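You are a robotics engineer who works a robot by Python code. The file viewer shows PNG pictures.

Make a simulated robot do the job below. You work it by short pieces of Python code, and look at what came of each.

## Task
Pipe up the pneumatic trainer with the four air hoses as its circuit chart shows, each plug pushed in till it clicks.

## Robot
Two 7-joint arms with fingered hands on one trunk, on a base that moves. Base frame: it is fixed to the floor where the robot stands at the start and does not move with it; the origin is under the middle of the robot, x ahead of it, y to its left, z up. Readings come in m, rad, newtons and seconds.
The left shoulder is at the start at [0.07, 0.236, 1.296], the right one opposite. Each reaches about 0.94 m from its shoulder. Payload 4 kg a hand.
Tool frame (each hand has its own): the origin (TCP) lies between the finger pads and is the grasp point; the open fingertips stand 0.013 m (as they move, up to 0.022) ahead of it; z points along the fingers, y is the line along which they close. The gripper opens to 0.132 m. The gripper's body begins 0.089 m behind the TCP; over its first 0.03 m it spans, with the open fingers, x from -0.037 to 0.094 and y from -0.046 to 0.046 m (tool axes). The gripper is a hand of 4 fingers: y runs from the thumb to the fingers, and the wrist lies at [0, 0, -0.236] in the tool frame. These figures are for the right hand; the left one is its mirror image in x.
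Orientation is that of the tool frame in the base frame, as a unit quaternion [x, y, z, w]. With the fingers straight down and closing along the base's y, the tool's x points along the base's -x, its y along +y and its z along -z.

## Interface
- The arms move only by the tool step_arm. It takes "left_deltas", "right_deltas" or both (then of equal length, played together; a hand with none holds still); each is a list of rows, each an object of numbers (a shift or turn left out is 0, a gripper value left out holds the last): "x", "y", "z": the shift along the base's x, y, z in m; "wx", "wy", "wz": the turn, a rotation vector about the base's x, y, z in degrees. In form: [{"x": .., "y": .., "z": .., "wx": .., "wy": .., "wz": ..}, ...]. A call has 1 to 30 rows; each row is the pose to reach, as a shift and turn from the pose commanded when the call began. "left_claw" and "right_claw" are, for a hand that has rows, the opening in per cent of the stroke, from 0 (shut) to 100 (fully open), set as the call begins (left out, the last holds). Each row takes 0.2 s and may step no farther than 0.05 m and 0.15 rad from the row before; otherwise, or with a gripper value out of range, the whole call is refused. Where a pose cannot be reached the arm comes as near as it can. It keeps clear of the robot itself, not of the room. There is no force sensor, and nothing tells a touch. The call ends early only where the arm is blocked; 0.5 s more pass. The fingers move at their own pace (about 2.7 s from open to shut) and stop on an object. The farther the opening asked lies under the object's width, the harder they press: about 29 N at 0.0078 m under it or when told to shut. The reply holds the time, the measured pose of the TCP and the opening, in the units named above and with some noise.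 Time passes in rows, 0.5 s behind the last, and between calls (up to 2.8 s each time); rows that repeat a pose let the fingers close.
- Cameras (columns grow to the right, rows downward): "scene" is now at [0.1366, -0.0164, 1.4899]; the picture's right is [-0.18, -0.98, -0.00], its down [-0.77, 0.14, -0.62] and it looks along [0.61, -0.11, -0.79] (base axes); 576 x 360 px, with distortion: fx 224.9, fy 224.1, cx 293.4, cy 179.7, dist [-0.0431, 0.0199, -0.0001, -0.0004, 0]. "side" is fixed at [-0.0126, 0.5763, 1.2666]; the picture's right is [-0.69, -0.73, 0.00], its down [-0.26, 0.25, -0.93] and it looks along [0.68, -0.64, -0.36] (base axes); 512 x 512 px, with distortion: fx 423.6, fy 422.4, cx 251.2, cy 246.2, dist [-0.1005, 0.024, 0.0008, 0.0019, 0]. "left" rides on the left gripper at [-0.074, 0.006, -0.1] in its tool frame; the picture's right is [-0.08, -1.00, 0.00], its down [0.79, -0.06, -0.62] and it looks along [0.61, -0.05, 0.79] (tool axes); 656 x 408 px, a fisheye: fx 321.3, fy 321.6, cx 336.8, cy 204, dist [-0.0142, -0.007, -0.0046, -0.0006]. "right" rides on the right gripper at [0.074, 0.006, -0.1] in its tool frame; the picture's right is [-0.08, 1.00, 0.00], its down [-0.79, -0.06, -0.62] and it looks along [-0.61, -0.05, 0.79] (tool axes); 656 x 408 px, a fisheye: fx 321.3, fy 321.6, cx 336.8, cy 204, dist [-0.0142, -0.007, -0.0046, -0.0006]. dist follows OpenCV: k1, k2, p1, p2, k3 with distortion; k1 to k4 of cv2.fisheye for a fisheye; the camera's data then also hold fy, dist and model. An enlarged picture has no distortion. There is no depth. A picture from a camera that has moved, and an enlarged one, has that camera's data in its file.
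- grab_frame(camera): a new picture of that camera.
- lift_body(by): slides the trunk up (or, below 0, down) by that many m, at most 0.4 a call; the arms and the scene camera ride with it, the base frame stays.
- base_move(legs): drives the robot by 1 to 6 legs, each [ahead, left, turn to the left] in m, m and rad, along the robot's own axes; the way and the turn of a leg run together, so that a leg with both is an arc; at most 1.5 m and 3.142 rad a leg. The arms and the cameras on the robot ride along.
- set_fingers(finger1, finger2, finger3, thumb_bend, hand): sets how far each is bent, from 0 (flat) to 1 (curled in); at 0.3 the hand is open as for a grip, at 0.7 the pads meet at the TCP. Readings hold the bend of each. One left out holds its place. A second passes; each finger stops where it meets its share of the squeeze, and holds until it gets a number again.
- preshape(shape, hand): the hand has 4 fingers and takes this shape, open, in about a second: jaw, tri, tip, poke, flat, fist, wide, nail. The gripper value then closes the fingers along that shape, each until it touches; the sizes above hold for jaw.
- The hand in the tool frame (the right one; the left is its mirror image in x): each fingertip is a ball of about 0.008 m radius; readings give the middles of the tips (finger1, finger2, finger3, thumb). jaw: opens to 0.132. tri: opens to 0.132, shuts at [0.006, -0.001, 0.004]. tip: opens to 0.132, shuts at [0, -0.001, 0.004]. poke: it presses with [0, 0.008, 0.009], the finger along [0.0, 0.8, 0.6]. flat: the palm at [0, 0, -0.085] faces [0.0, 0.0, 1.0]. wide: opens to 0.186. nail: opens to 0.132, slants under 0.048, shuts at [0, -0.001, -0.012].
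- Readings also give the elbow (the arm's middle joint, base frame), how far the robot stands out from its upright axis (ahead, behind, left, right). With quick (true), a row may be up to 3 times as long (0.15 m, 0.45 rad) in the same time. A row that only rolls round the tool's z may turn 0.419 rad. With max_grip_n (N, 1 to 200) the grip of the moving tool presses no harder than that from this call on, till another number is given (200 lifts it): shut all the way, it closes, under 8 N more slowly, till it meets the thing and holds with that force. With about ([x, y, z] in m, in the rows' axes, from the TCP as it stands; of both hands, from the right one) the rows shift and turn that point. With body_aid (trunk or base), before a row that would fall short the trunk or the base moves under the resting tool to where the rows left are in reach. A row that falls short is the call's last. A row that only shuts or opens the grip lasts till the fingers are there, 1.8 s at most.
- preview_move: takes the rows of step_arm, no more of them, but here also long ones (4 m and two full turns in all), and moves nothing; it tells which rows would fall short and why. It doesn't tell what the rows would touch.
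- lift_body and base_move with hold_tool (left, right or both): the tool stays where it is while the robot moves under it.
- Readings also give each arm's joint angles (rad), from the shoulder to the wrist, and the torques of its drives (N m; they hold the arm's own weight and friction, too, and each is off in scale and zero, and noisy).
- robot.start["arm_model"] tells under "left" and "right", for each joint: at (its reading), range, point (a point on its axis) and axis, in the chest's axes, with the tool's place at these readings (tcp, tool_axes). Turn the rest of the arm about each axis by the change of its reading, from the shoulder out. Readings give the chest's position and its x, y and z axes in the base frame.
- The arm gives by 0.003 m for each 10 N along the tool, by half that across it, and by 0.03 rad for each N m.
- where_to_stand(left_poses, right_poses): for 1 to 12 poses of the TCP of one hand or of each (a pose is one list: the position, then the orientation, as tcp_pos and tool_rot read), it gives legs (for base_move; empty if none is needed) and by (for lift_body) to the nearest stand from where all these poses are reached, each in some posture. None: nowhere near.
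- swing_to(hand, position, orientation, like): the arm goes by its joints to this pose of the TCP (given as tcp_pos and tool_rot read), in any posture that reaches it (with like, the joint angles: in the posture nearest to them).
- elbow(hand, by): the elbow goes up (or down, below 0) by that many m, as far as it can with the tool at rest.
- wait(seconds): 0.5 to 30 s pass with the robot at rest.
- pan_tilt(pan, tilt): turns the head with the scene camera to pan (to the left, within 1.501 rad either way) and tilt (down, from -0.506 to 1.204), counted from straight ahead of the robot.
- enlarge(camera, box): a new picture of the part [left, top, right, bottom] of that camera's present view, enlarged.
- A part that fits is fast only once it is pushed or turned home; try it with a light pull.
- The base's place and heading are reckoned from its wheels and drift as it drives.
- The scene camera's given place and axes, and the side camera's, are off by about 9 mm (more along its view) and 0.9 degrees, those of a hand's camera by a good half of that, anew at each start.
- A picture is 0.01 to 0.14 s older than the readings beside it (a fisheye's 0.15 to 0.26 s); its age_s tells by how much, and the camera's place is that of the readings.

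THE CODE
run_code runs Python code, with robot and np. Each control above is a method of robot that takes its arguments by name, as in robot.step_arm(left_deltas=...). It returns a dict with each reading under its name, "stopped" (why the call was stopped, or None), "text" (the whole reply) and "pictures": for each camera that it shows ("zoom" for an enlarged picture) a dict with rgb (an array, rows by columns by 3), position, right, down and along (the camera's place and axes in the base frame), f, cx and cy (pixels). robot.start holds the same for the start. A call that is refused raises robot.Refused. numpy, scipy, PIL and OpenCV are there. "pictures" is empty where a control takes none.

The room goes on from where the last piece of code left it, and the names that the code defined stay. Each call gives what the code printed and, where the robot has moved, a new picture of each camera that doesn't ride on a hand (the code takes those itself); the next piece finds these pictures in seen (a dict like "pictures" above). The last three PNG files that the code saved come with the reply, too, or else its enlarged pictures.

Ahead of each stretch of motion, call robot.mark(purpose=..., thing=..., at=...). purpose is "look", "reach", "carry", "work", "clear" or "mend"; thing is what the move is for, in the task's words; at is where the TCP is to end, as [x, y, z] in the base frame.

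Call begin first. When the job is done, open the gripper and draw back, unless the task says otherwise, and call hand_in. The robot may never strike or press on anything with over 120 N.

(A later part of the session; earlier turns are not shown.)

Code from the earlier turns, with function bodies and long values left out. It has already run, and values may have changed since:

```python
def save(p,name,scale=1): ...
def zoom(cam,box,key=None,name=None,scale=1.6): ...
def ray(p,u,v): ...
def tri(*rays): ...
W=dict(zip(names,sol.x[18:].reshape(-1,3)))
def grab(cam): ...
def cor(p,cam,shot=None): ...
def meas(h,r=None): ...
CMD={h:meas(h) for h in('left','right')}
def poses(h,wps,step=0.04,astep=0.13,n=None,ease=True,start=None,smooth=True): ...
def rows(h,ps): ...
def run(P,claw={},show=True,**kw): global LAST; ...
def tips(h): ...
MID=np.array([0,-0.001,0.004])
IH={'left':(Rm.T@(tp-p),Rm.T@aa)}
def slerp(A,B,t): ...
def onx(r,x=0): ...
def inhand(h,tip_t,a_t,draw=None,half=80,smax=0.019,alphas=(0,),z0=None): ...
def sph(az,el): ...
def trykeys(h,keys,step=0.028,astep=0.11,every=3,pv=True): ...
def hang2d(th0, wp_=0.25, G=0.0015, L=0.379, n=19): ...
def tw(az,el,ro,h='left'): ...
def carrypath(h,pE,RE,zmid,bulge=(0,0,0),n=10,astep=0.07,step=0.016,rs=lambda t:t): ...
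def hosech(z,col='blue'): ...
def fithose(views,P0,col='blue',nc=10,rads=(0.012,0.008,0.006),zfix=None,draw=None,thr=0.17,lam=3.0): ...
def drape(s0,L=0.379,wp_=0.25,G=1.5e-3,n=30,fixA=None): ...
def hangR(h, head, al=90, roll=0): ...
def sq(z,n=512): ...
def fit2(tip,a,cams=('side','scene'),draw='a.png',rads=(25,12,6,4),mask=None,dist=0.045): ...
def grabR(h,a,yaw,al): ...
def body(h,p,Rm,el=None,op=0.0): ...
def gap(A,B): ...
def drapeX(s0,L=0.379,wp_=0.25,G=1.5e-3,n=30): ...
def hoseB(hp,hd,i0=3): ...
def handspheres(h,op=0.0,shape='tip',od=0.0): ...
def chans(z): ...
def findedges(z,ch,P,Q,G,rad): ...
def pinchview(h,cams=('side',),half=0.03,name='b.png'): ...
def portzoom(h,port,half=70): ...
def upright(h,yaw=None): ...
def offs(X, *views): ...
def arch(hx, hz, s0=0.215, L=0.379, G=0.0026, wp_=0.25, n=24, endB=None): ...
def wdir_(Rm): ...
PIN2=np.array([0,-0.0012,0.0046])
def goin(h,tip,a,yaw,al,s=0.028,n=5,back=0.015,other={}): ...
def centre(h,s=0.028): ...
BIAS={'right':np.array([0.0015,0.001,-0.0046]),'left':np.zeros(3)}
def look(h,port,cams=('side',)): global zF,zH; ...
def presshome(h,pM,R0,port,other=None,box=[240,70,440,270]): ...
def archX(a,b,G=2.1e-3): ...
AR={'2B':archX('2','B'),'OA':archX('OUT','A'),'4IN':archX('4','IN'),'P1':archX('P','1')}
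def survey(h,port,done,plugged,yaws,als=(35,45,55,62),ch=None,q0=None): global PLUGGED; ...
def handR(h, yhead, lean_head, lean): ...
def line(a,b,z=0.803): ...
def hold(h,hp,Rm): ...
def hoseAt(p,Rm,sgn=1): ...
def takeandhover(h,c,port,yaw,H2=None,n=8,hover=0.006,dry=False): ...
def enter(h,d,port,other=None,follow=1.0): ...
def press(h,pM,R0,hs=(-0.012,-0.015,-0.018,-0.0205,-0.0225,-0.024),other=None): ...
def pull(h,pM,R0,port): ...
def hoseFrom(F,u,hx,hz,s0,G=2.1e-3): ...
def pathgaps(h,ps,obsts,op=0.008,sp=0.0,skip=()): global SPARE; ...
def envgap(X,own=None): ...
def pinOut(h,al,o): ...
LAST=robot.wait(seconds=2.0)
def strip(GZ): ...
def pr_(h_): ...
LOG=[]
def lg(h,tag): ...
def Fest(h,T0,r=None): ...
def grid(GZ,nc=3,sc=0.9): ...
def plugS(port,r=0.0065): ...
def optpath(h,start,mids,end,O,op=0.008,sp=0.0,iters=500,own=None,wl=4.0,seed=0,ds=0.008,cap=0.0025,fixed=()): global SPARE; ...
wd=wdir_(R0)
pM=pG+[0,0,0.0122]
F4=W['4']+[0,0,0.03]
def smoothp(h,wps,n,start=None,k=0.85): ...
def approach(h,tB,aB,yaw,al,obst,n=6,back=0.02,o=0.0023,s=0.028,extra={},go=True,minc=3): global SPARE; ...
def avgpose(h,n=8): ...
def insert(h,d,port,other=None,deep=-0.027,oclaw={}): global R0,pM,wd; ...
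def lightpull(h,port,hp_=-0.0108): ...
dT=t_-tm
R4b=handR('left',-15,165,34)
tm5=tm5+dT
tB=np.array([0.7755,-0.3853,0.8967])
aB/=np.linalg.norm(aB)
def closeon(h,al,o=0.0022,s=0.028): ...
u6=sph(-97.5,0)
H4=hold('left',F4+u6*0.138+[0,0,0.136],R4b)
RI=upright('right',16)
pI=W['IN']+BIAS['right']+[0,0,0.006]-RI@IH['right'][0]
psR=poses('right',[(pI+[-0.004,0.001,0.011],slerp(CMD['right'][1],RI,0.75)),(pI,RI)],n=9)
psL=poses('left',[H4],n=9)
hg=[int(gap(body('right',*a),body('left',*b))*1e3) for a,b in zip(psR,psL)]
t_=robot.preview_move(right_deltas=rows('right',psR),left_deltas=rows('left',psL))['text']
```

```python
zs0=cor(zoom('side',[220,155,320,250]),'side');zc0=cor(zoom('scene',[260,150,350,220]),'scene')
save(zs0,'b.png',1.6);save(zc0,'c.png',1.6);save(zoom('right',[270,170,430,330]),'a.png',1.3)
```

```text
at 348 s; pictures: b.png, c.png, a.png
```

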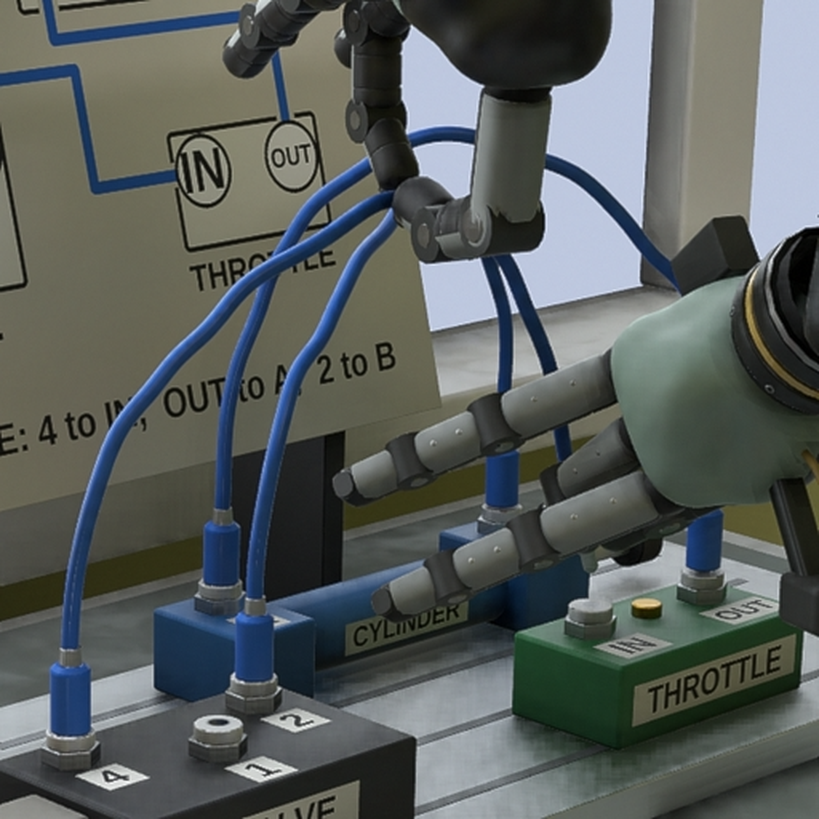

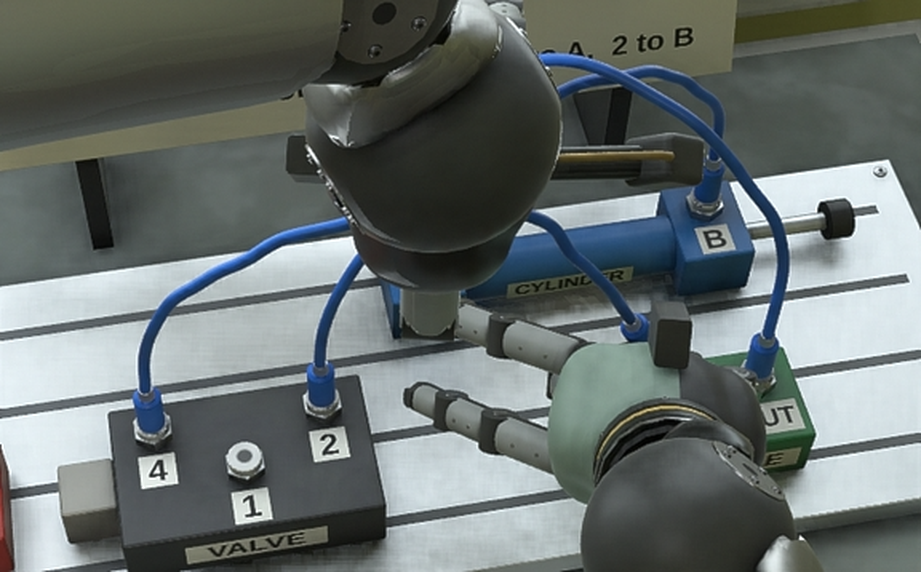

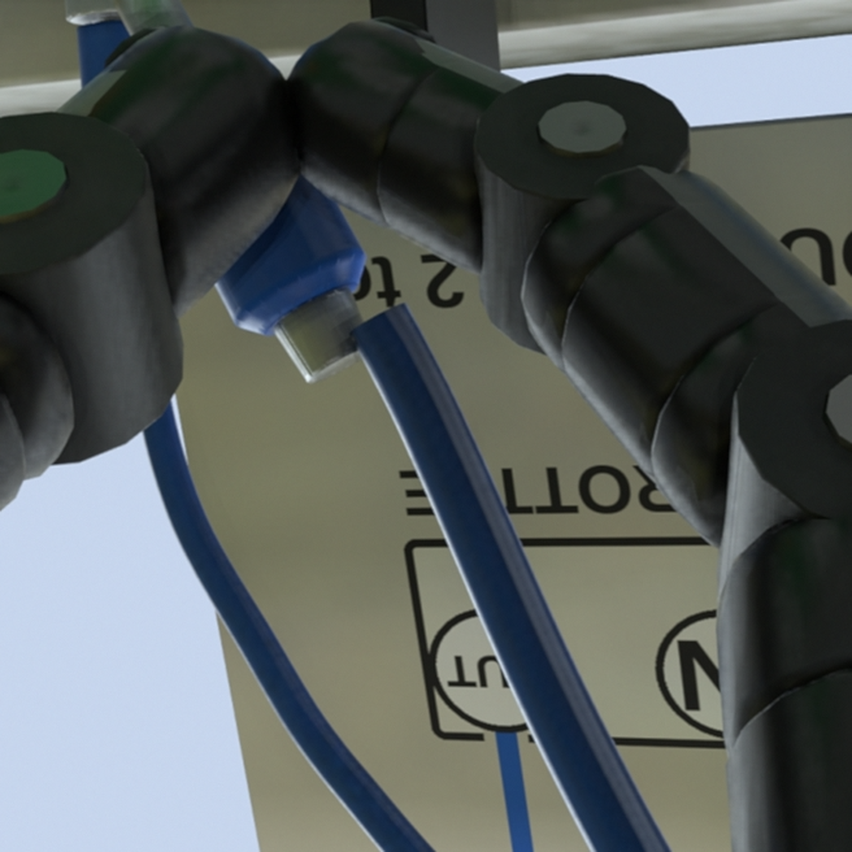

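```python
save(zoom('right',[240,100,440,300]),'a.png',1.3)
zs0=cor(zoom('side',[270,195,320,245]),'side');zc0=cor(zoom('scene',[300,170,345,205]),'scene')
save(zs0,'b.png',1.6);save(zc0,'c.png',1.6)
for hd,hx,hz in ((-97.5,0.138,0.136),(-97.5,0.132,0.146),(-97,0.128,0.15),(-100.5,0.118,0.155)):
    Hs,tm_,am_=hoseFrom(F4,sph(hd,0),hx,hz,0.213);print(hd,hx,hz,(tm_-(tm5-dT)+np.array([0.7751,-0.3854,0.8961])).round(4),am_.round(2))
```

```text
-97.5 0.138 0.136 [ 0.7855 -0.4003  0.8709] [-0.04 -0.32 -0.95]
-97.5 0.132 0.146 [ 0.7855 -0.4002  0.8862] [-0.04 -0.34 -0.94]
-97 0.128 0.15 [ 0.7879 -0.3981  0.8917] [-0.04 -0.35 -0.94]
-100.5 0.118 0.155 [ 0.7751 -0.3854  0.8961] [-0.06 -0.34 -0.94]
at 348 s; pictures: a.png, b.png, c.png
```

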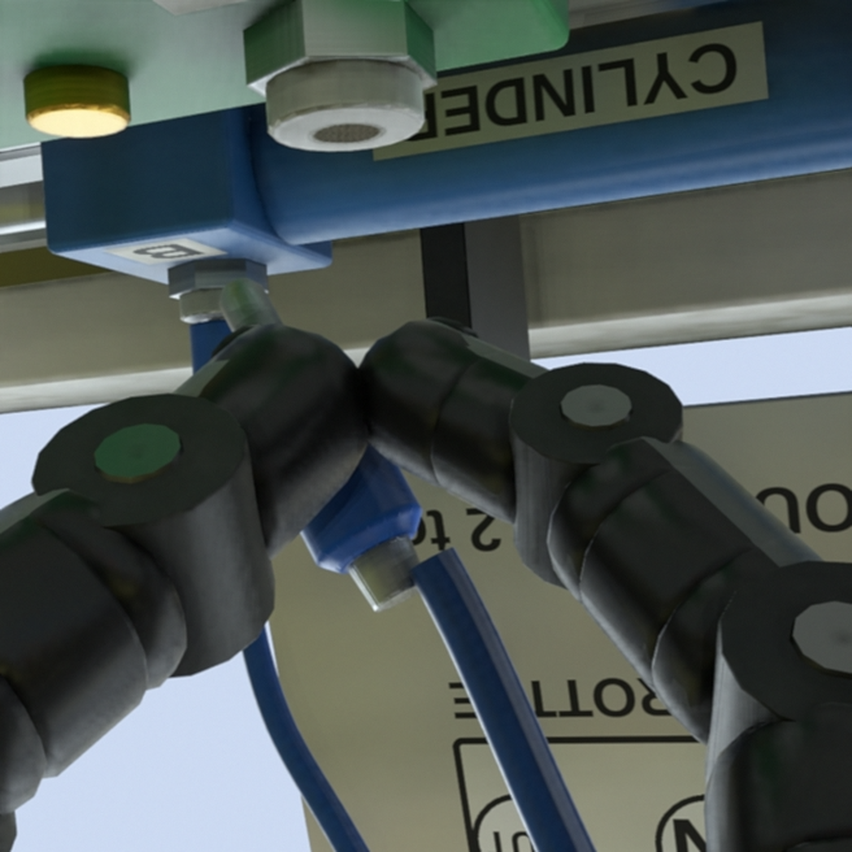

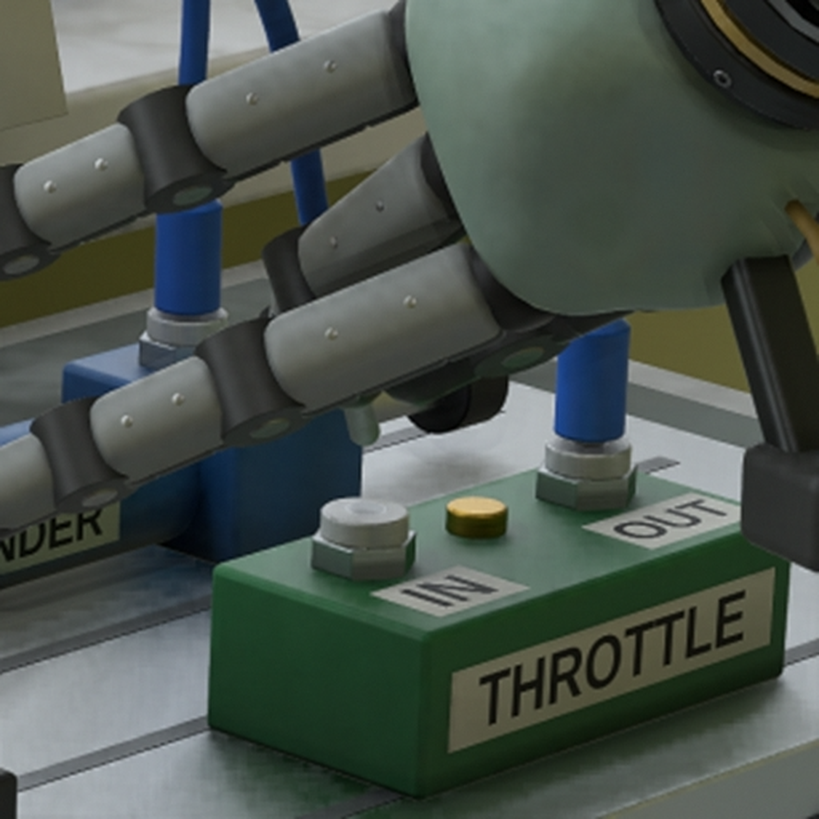

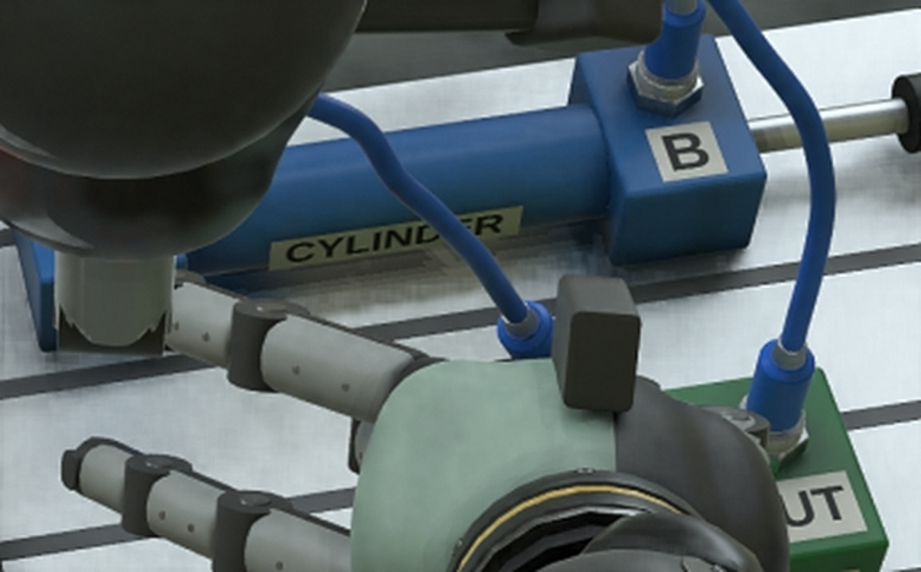

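```python
H5=hold('left',F4+sph(-97,0)*0.128+[0,0,0.149],R4b);tm5=np.array([0.7885,-0.398,0.8905]);aS=np.array([-0.11,-0.45,-0.885]);aS/=np.linalg.norm(aS)
RG_=grabR('right',aS,15,50);pG_=tm5-aS*0.028-RG_@PIN2;bd=-RG_[:,2]+aS*(RG_[:,2]@aS);bd/=np.linalg.norm(bd)
p0,R0=CMD['right']
psR=poses('right',[(p0+wdir_(R0)*0.03+[0,0,0.010],slerp(R0,RG_,0.25)),(pG_+bd*0.04,RG_)],n=7);psL=poses('left',[H5],n=7)
pathgaps('right',psR,{'arch':AR['2B'],'OA':AR['OA']});hg=[int(gap(body('right',*a),body('left',*b))*1e3) for a,b in zip(psR,psL)];print(hg)
if min(hg)>15:
    robot.mark(purpose='mend',thing='third blue hose, plug for IN, grip anew',at=[float(v) for v in pG_])
    run({'right':psR+[psR[-1]],'left':psL},{'right':22})
    save(grab('right'),'c.png',1.5);zc0=cor(zoom('scene',[300,170,345,205]),'scene');save(zc0,'a.png',1.6)
    tB,aB=fit2(tm5,aS,cams=('right',),rads=(45,25,12,6,4),dist=0.045,draw='b.png')
```

```text
arch [33, 35, 39, 43, 46, 49, 51]
OA [34, 49, 53, 56, 59, 60, 60]
right clear: [('valve', 24, 'f1', 3), ('portOUT', 27, 'th', 0), ('portIN', 28, 'th', 0), ('port2', 34, 'f1', 0), ('thr', 37, 'f2', 0)]
[55, 56, 52, 48, 44, 40, 38]
right tcp [ 0.7503 -0.3723  0.9168] err mm [ 0.2 -0.3 -0.2] rot err [0.12 0.1  0.34] w 0.0296 
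  q [0.866, 0.45, -2.047, 1.525, 1.25, -1.587, -0.979] elbow [0.5031, -0.5093, 1.2186] 
  tq [14.59, 1.69, 5.42, 4.71, 0.72, 0.27, -0.27] chest [0.2004, -0.1504, 1.44]
left tcp [ 0.8146 -0.2719  1.0389] err mm [-0.3 -0.6  0.8] rot err [ 0.3   0.04 -0.12] w 0.0004 
  q [1.372, -0.002, -1.723, 1.342, -1.04, -0.67, 2.512] elbow [0.6049, 0.0574, 1.3675] 
  tq [20.11, -2.57, 8.68, 0.9, 0.67, -0.52, -0.05] chest [0.2004, -0.1504, 1.44]
tip [ 0.7525 -0.3776  0.9086] axis [ 0.9072 -0.4008 -0.128 ] res 0.0
at 350 s; pictures: scene, side, c.png, a.png, b.png
```

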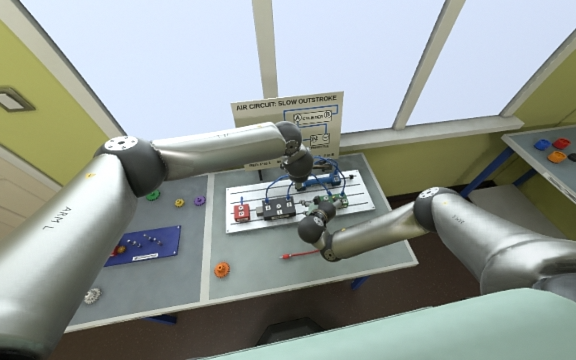

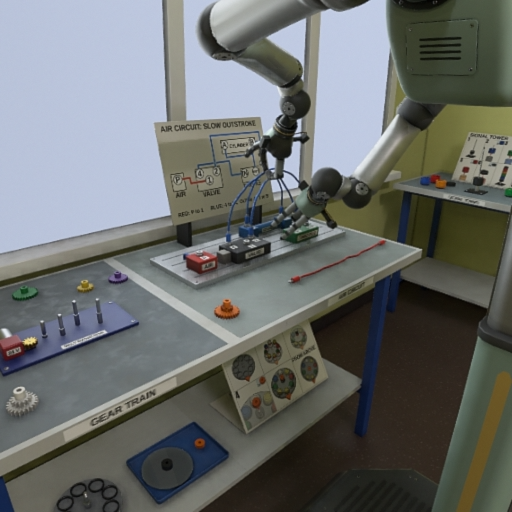

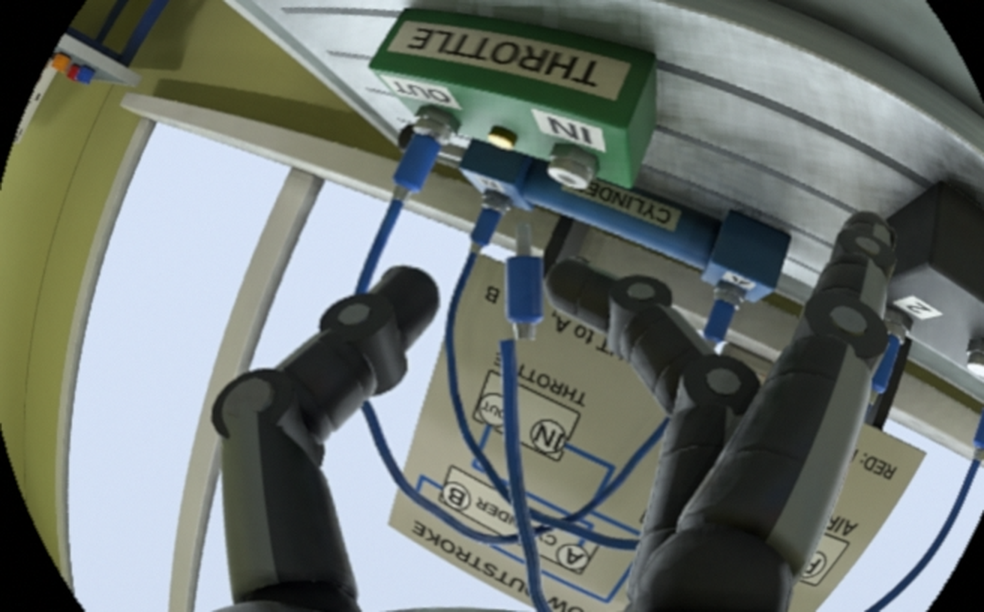

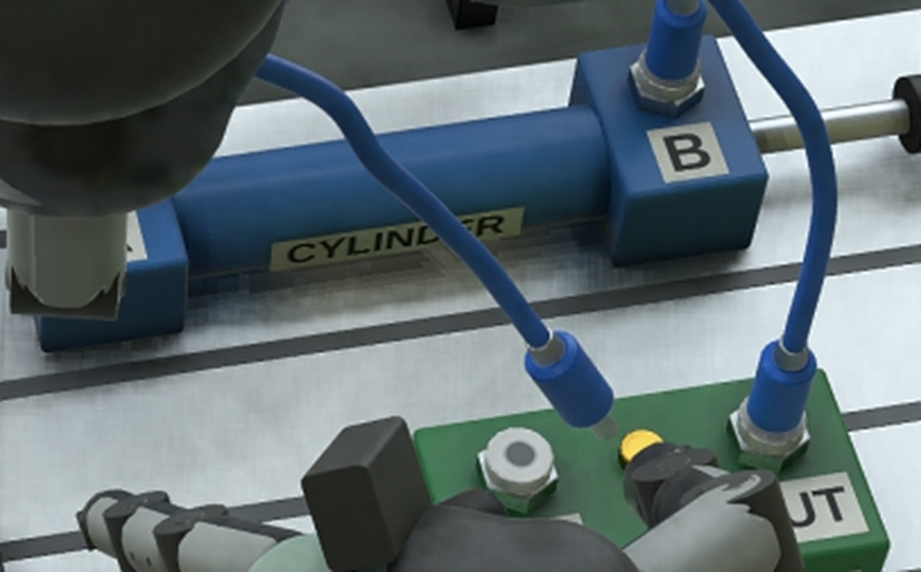

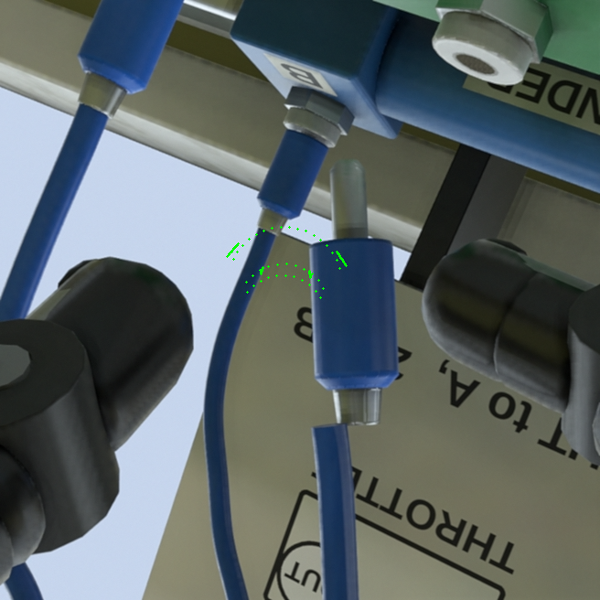

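```python
z1=zoom('right',[290,125,410,245]);save(z1,'a.png',1.0)
zc0=cor(zoom('scene',[300,170,345,205]),'scene');save(zc0,'c.png',1.6)
fr_=cor(grab('right'),'right');print(fr_.keys())
```

```text
dict_keys(['position', 'right', 'down', 'along', 'f', 'cx', 'cy', 'fy', 'dist', 'model', 'age_s', 'rgb'])
at 350 s; pictures: a.png, c.png
```

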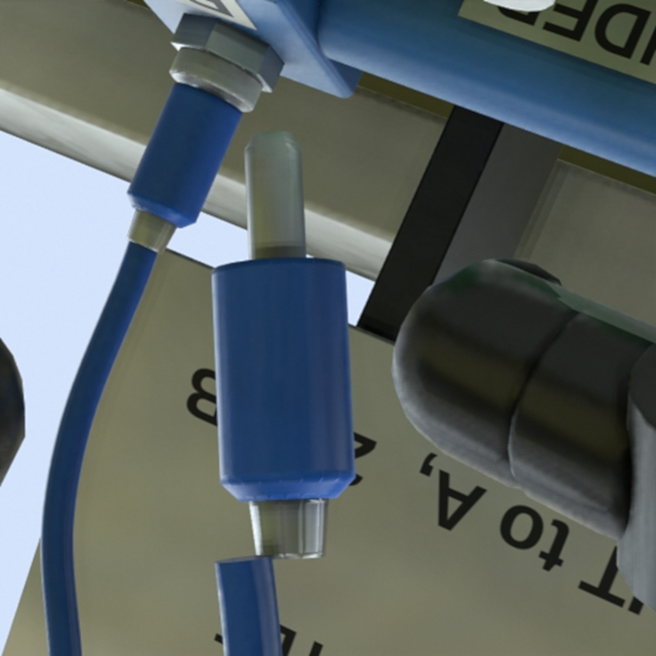

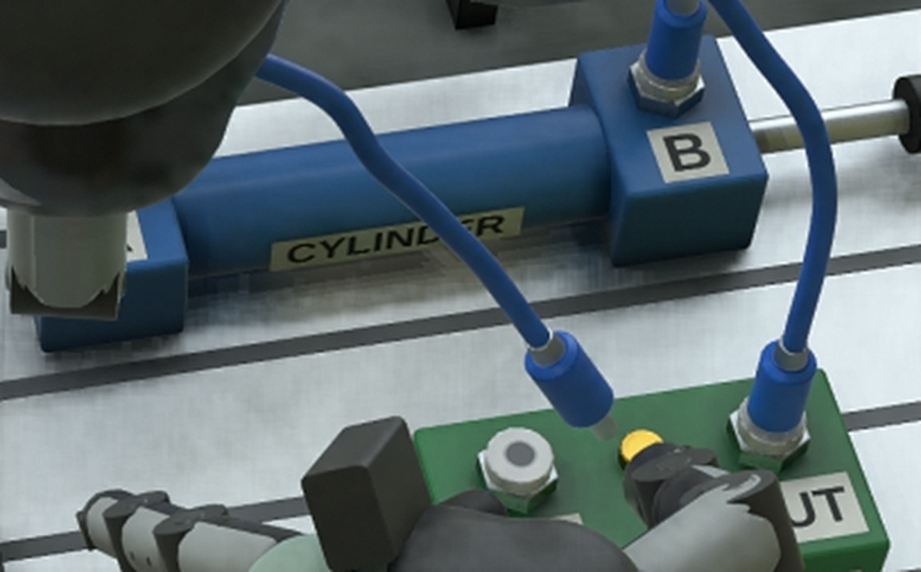

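```python
LAST=robot.wait(seconds=3.0)
z1=cor(zoom('right',[290,125,410,245]),'right');save(z1,'a.png',1.0)
zc0=cor(zoom('scene',[300,170,345,205]),'scene');save(zc0,'c.png',1.6)
```

```text
at 353 s; pictures: scene, side, a.png, c.png
```

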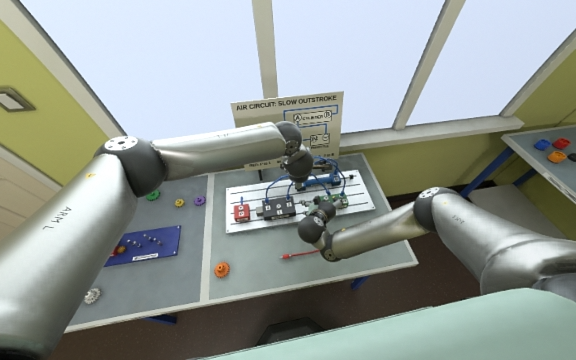

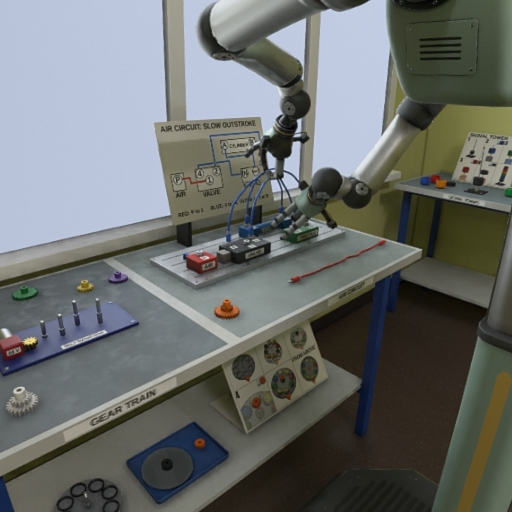

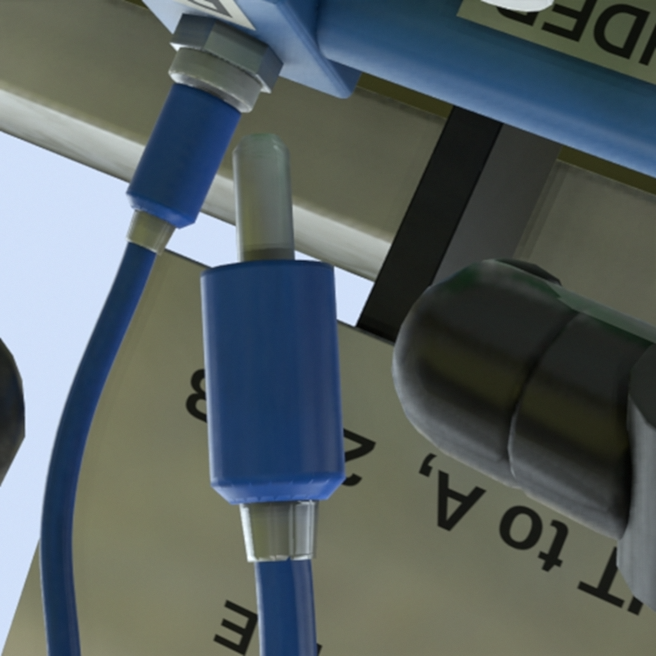

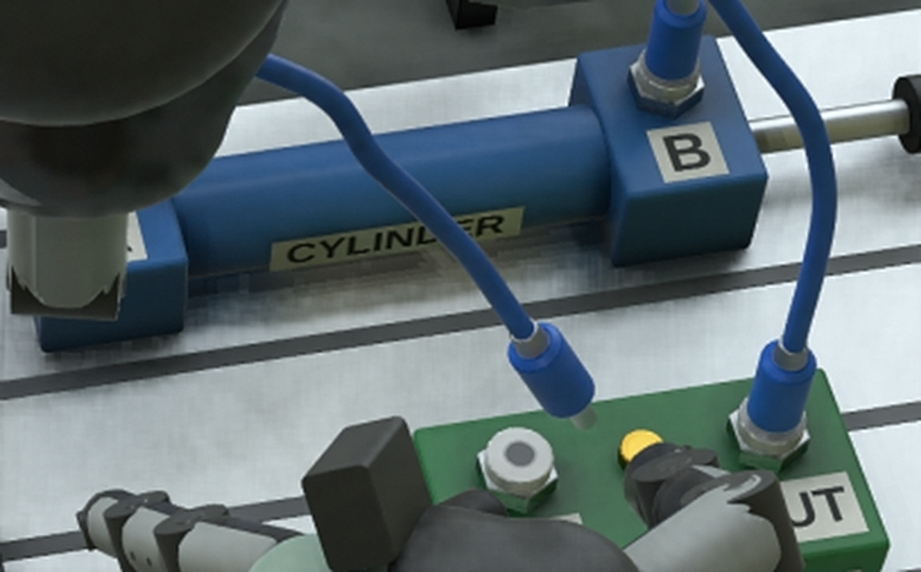

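```python
zb=dict(z1);zb['position']=z1['position']-BIAS['right']
t_,e=tri(ray(zc0,587/1.6,423/1.6),ray(zb,260,136));f_,e2=tri(ray(zc0,523/1.6,331/1.6),ray(zb,281,560));print(t_,e,f_,e2,np.linalg.norm(t_-f_))
tB0,aB0=t_+BIAS['right'],(t_-f_)/np.linalg.norm(t_-f_);print(tB0,aB0)
tB,aB=fit2(tB0,aB0,cams=('right',),rads=(25,12,6,4),dist=0.04,draw='b.png')
if np.linalg.norm(tB-tB0)<0.007 and aB@aB0>0.99:
    tB=tB*0.7+tB0*0.3;aB=aB*0.6+aB0*0.4;aB/=np.linalg.norm(aB)
    c_=approach('right',tB,aB,14,50,{'2B':AR['2B'],'OA':AR['OA'],'left':body('left',*CMD['left'],np.array(LAST['left_elbow']))},n=5,o=0.0005)
```

```text
[ 0.7879 -0.3926  0.8907] [0.00012095783631622602, 0.00012095783631601504] [ 0.7918 -0.3732  0.9295] [0.00012993943161547, 0.00012993943161558835] 0.04354831739115572
[ 0.7898 -0.3923  0.8863] [-0.0891 -0.4457 -0.8907]
tip [ 0.7935 -0.3936  0.8857] axis [-0.0847 -0.4442 -0.8919] res 0.25
2B [47, 42, 38, 37, 38]
OA [56, 49, 42, 33, 29]
left [35, 31, 27, 25, 24]
plug [26, 19, 13, 8, 8]
right clear: [('valve', 22, 'f1', 1), ('port2', 30, 'f3', 2), ('portIN', 31, 'f2', 4), ('board', 33, 'f1', 2), ('portOUT', 38, 'th', 4)]
right tcp [ 0.7916 -0.378   0.9127] err mm [ 0.2 -0.2 -0.3] rot err [ 0.19  0.2  -0.01] w 0.0296 
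  q [0.714, 0.483, -1.721, 1.449, 1.03, -1.388, -1.004] elbow [0.4726, -0.5201, 1.1941] 
  tq [14.49, 2.29, 6.03, 5.79, 0.8, 0.33, -0.2] chest [0.2006, -0.1503, 1.44]
right tip(tool) [ 0.0224 -0.0027  0.0242] axis [0.7683 0.0031 0.6401] alpha 50.2 pinch s 0.0297 off [-0.0004 -0.0021  0.0004] 0.0006 gap 0.0474 score 59.0 | base [ 0.7921 -0.3957  0.8847] [-0.0924 -0.4383 -0.894 ]
corr [ 1.2429 -1.9366  1.2803]
at 355 s; pictures: scene, side, b.png, a.png
```

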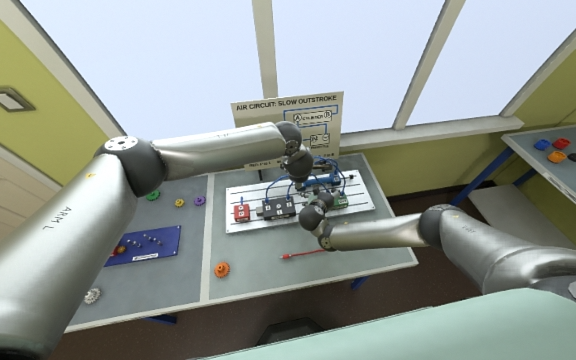

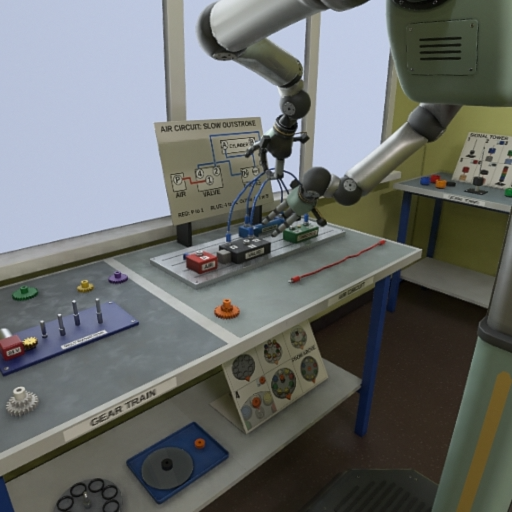

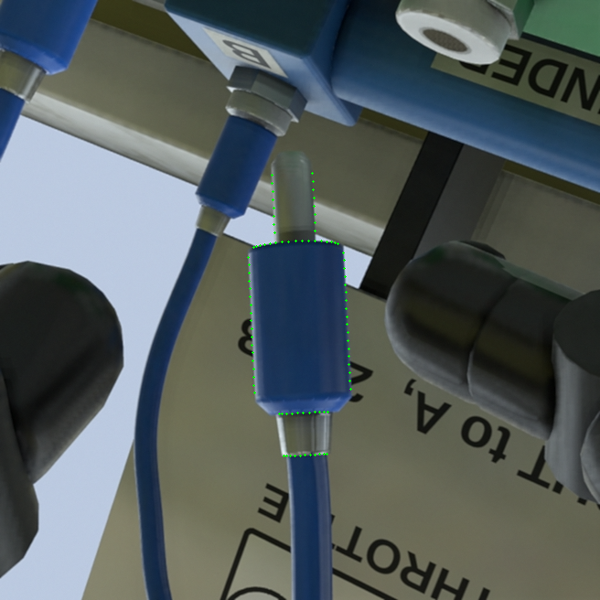

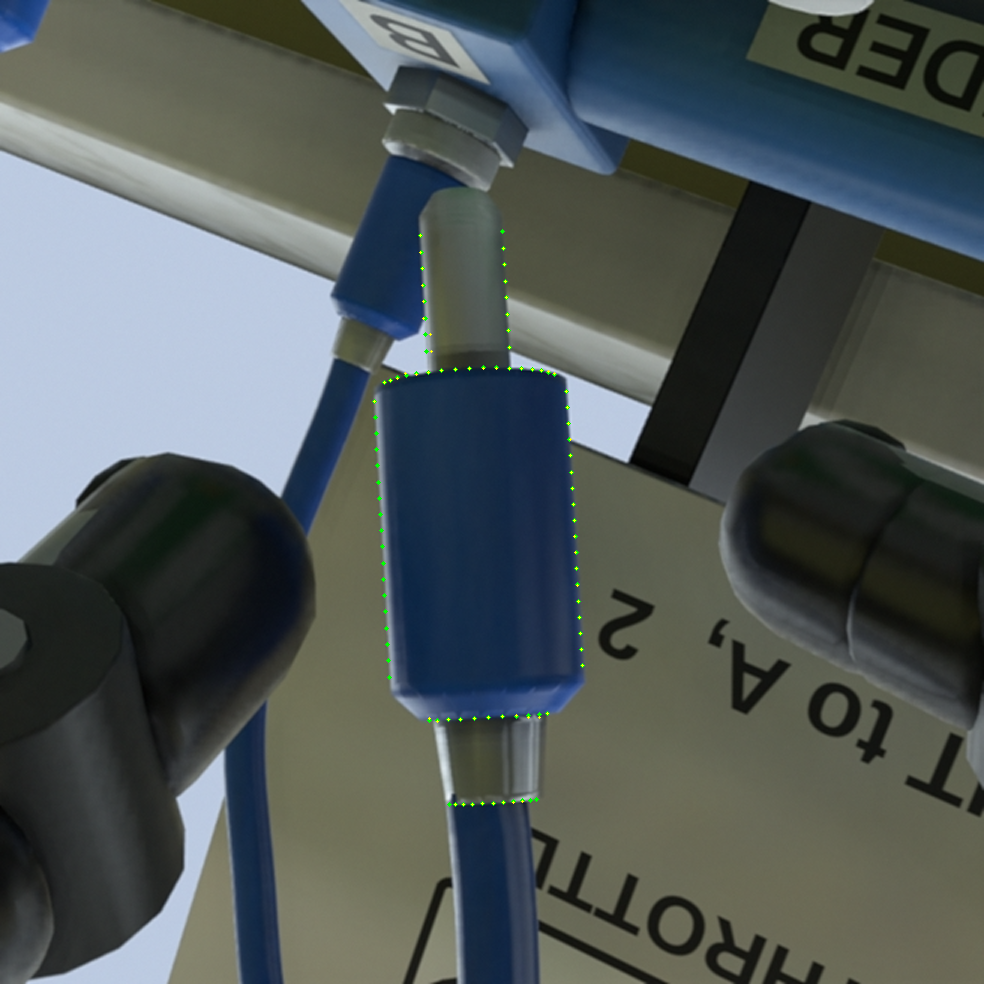

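```python
closeon('right',50,o=0.0003)
```

```text
right tip(tool) [ 0.0224 -0.0027  0.0242] axis [0.7676 0.002  0.6409] alpha 50.1 pinch s 0.0297 off [-0.0004 -0.0021  0.0005] 0.0006 gap 0.0474 score 58.0 | base [ 0.7921 -0.3957  0.8848] [-0.0916 -0.4395 -0.8936]
[ 1.1196 -1.9203  1.4294]
right tcp [ 0.792  -0.3813  0.9115] err mm [ 0.8 -1.  -0.8] rot err [ 0.19  0.2  -0.01] w 0.0113 
  q [0.709, 0.489, -1.716, 1.45, 1.025, -1.382, -1.004] elbow [0.4732, -0.5215, 1.1932] 
  tq [14.25, 1.4, 5.76, 5.17, 0.88, 0.35, -0.15] chest [0.2006, -0.1503, 1.44]
tool [[0.0229, 0.0963, -0.0069], [0.0, 0.0122, 0.0038], [-0.0224, 0.0975, -0.0071], [0.0002, -0.0128, 0.0018]] [0.08, 0.68, 0.07, 0.67]
base [[0.792, -0.299, 0.8561], [0.7972, -0.3725, 0.9039], [0.8236, -0.2893, 0.8871], [0.7904, -0.3933, 0.9161]]
right tip(tool) [ 0.0226 -0.0003  0.021 ] axis [ 0.775  -0.0118  0.6318] alpha 50.8 pinch s 0.029 off [ 0.0001  0.0004 -0.0001] 0.0002 gap 0.025 score 39.5 | base [ 0.7907 -0.3955  0.8841] [-0.106  -0.4487 -0.8874]
at 357 s; pictures: scene, side, a.png
```

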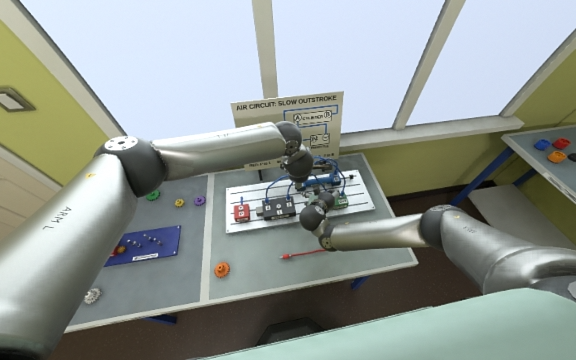

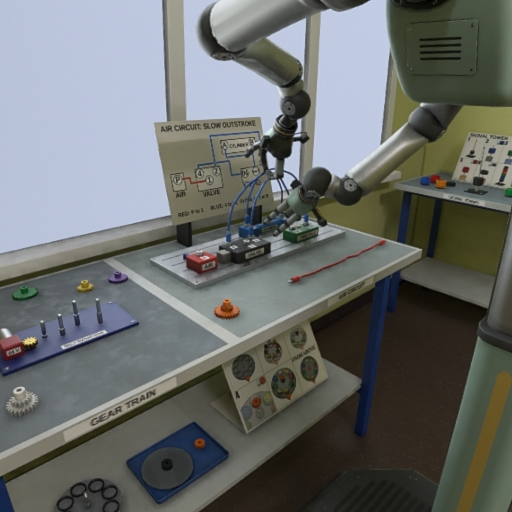

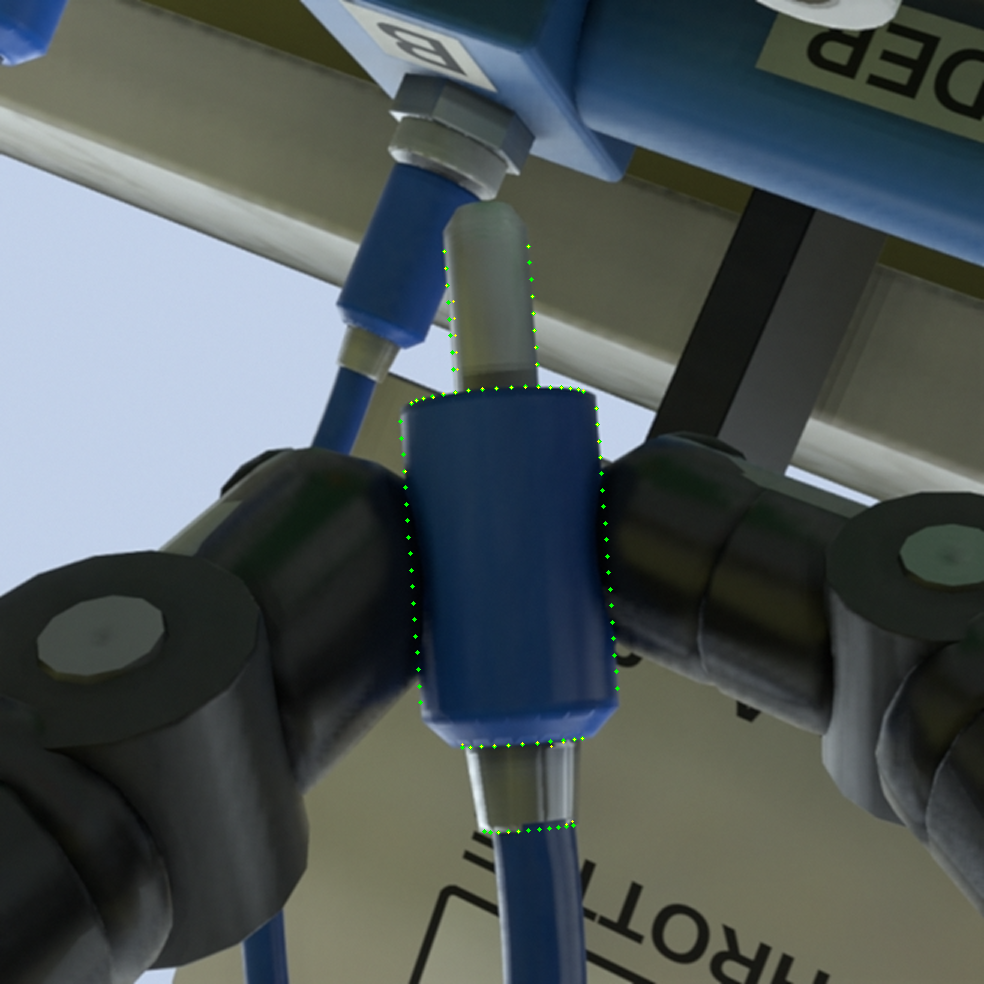

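```python
u6=sph(-97,0);H4=hold('left',F4+u6*0.144+[0,0,0.130],R4b)
RI=upright('right',16);pI=W['IN']+BIAS['right']+[0,0,0.006]-RI@IH['right'][0]
psR=poses('right',[(pI+[-0.002,-0.001,0.008],slerp(CMD['right'][1],RI,0.75)),(pI,RI)],n=8);psL=poses('left',[H4],n=7)
pathgaps('right',psR,{'arch':AR['2B'],'OA':AR['OA']},op=0,sp=0.5);hg=[int(gap(body('right',*a),body('left',*b))*1e3) for a,b in zip(psR,psL)];print(hg,gap(body('left',*H4),AR['2B']),gap(body('left',*H4),AR['OA']))
t_=robot.preview_move(right_deltas=rows('right',psR))['text'];print(t_[:60])
if t_.startswith('every') and min(hg)>15:
    robot.mark(purpose='carry',thing='third blue hose, plug for IN',at=[float(v) for v in pI])
    run({'right':psR+[psR[-1]],'left':psL});tips('right')
    look('right','IN',('side',))
    p_,R_=meas('right');dp=W['IN']+BIAS['right']-p_-R_@IH['right'][0];print('predicted port-tip',dp*1e3)
```

```text
arch [50, 49, 49, 48, 48, 47, 47, 48]
OA [31, 29, 28, 26, 25, 24, 24, 24]
right clear: [('portOUT', 17, 'th', 7), ('portIN', 21, 'th', 7), ('thr', 32, 'th', 7), ('valve', 36, 'f1', 3), ('board', 36, 'f1', 0)]
[28, 32, 37, 41, 46, 44, 47] 0.022077761836855597 0.031245762841981103
every row is in reach
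right fingertips at the last pose, as 
right tcp [ 0.7991 -0.3813  0.8945] err mm [-0.4  0.2 -0.1] rot err [-0.01  0.06  0.14] w 0.0115 
  q [0.36, 0.611, -1.15, 1.585, 0.572, -0.97, -0.597] elbow [0.386, -0.5596, 1.1622] 
  tq [12.03, 4.26, 5.48, 7.23, 0.97, 0.51, -0.15] chest [0.2002, -0.1508, 1.44]
left tcp [ 0.8129 -0.2871  1.0195] err mm [-0.1  0.   0.4] rot err [ 0.3   0.04 -0.12] w 0.0006 
  q [1.339, -0.051, -1.742, 1.267, -0.993, -0.675, 2.475] elbow [0.6005, 0.0362, 1.3563] 
  tq [19.54, -2.44, 8.75, 1.66, 0.69, -0.5, 0.02] chest [0.2002, -0.1508, 1.44]
tool [[0.0233, 0.0806, 0.003], [0.0, 0.0122, 0.0038], [-0.0233, 0.077, 0.0038], [-0.0006, -0.0132, 0.0021]] [0.23, 0.68, 0.27, 0.67]
base [[0.8092, -0.3002, 0.8755], [0.8053, -0.3703, 0.8922], [0.8371, -0.3122, 0.911], [0.7974, -0.3945, 0.8935]]
right tip(tool) [ 0.0231 -0.0002  0.0196] axis [ 0.7761 -0.0401  0.6293] alpha 51.0 pinch s 0.0284 off [ 0.0011  0.0015 -0.0012] 0.0016 gap 0.0254 score 39.0 | base [ 0.7997 -0.3813  0.8642] [-0.0112 -0.0267 -0.9996]
predicted port-tip [ 1.8129 -0.6383 -6.352 ]
at 359 s; pictures: scene, side, a.png, b.png
```

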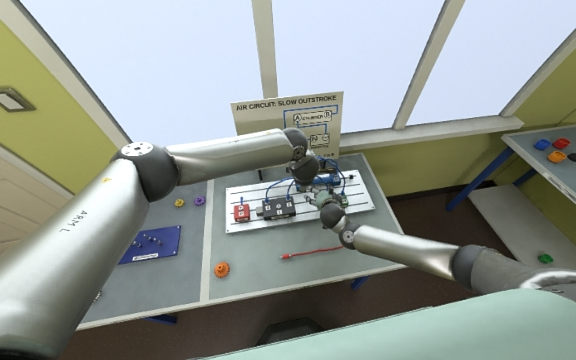

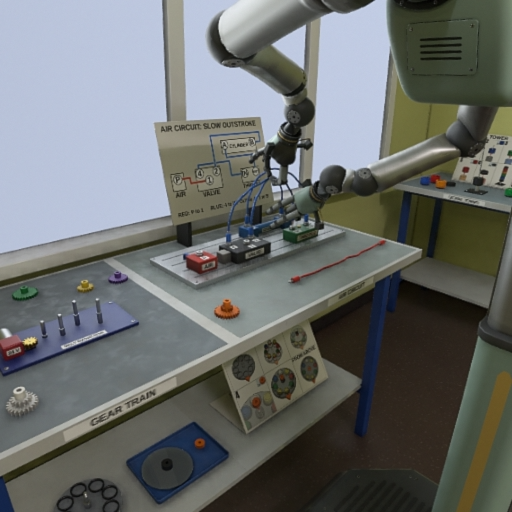

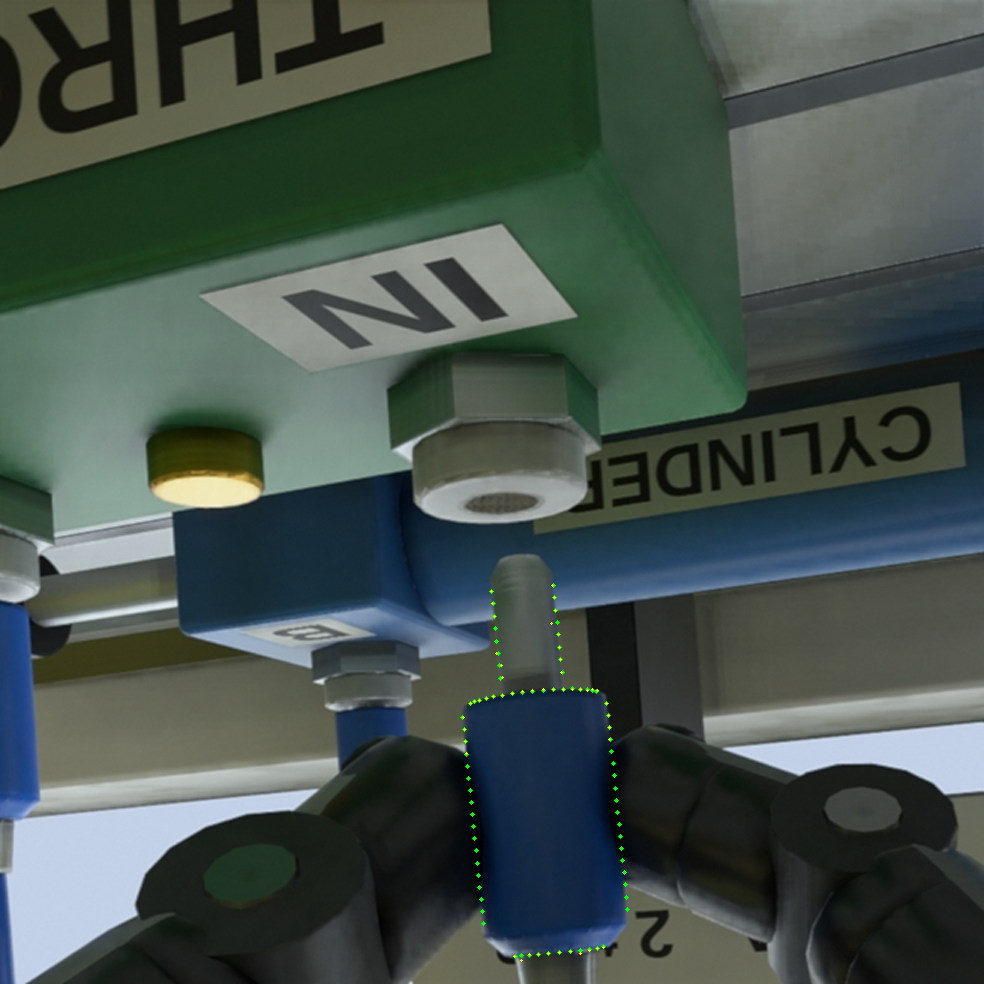

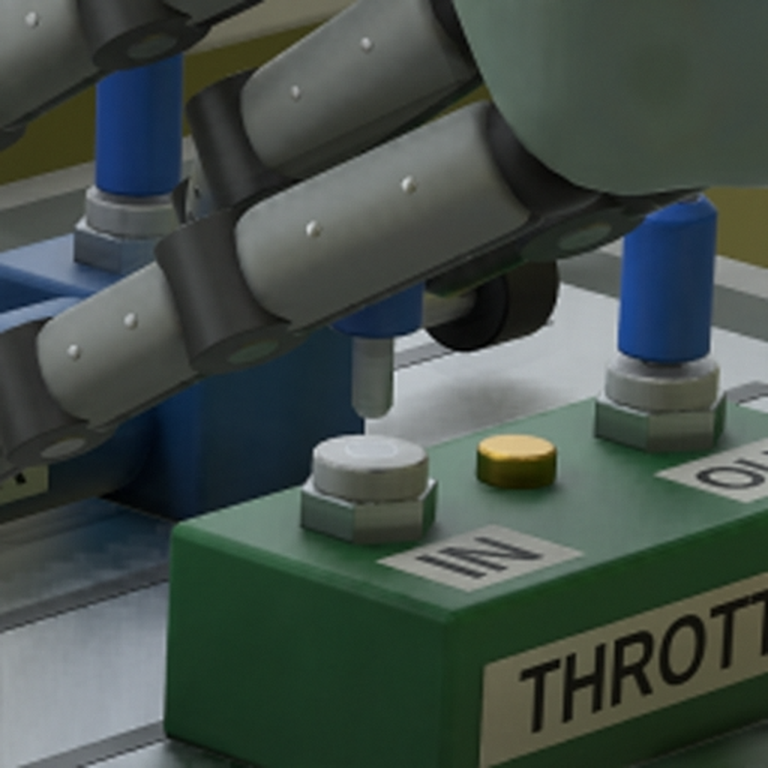

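```python
d=offs(W['IN']+[0,0,0.005],(cor(zH,'right'),(522,560),(504,503),1.5),(zF['side'],(373,413),(371,451),1.5))
d=(d+dp)/2;print(d)
def insert(h,d,port,other=None,deep=-0.027,back=0.0):
    global pM,R0,wd
    p0,R0=CMD[h];pM=p0+d;wd=wdir_(R0)
    robot.mark(purpose='work',thing='hose plug into port '+port,at=[float(v) for v in pM-[0,0,0.014]])
    hs=[0.004,0.001,-0.001,-0.003,-0.005,-0.007]
    P={h:[pr_(h_) for h_ in hs]}
    if other: P[other]=[(CMD[other][0]+[0,0,(h_+d[2])*0.8],CMD[other][1]) for h_ in hs]
    run(P,show=False);lg(h,'in');z1=zoom(h,[270,100,410,240]);ims=[z1]
    IH[h]=inhand(h,*IH[h]);tt,at=IH[h];cc=tt-at*(tt-MID)@at*1 if False else None
    if LOG[-1][2][2]<0.0032 and LAST[h+'_gripper_width']>0.006:
        pM=pM+wd*back
        hs=[-0.011,-0.015,-0.019,-0.022,-0.025,deep,deep]
        P={h:[pr_(h_) for h_ in hs]}
        if other: P[other]=poses(other,[(CMD[other][0]-[0,0,0.005],CMD[other][1])],n=6)
        run(P,show=False);lg(h,'press');ims.append(zoom(h,[270,100,410,240]))
    grid(ims,2,1.0)
insert('right',d,'IN','left',deep=-0.026,back=0.0015)
```

```text
port-tip mm [ 1.81 -2.1  -6.51] res 0.0002
[ 0.0018 -0.0014 -0.0064]
in z 0.8834 err [0.2 0.2 2.2] tq [9.72, 4.84, 4.24, 5.89, 0.61, -0.14, -0.14] ch [0.1988, -0.1516, 1.4414] w 0.0116
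right tip(tool) [ 0.0233 -0.0001  0.0187] axis [ 0.7887 -0.0437  0.6132] alpha 52.1 pinch s 0.028 off [ 0.0012  0.0016 -0.0014] 0.0018 gap 0.0254 score 39.5 | base [ 0.8015 -0.3823  0.8535] [-0.03   -0.0239 -0.9993]
press z 0.8735 err [ 2.2 -0.9 11.3] tq [0.96, 1.94, -1.47, 3.26, -2.47, -1.17, -0.14] ch [0.1976, -0.1509, 1.4407] w 0.0123
at 363 s; pictures: scene, side, a.png
```

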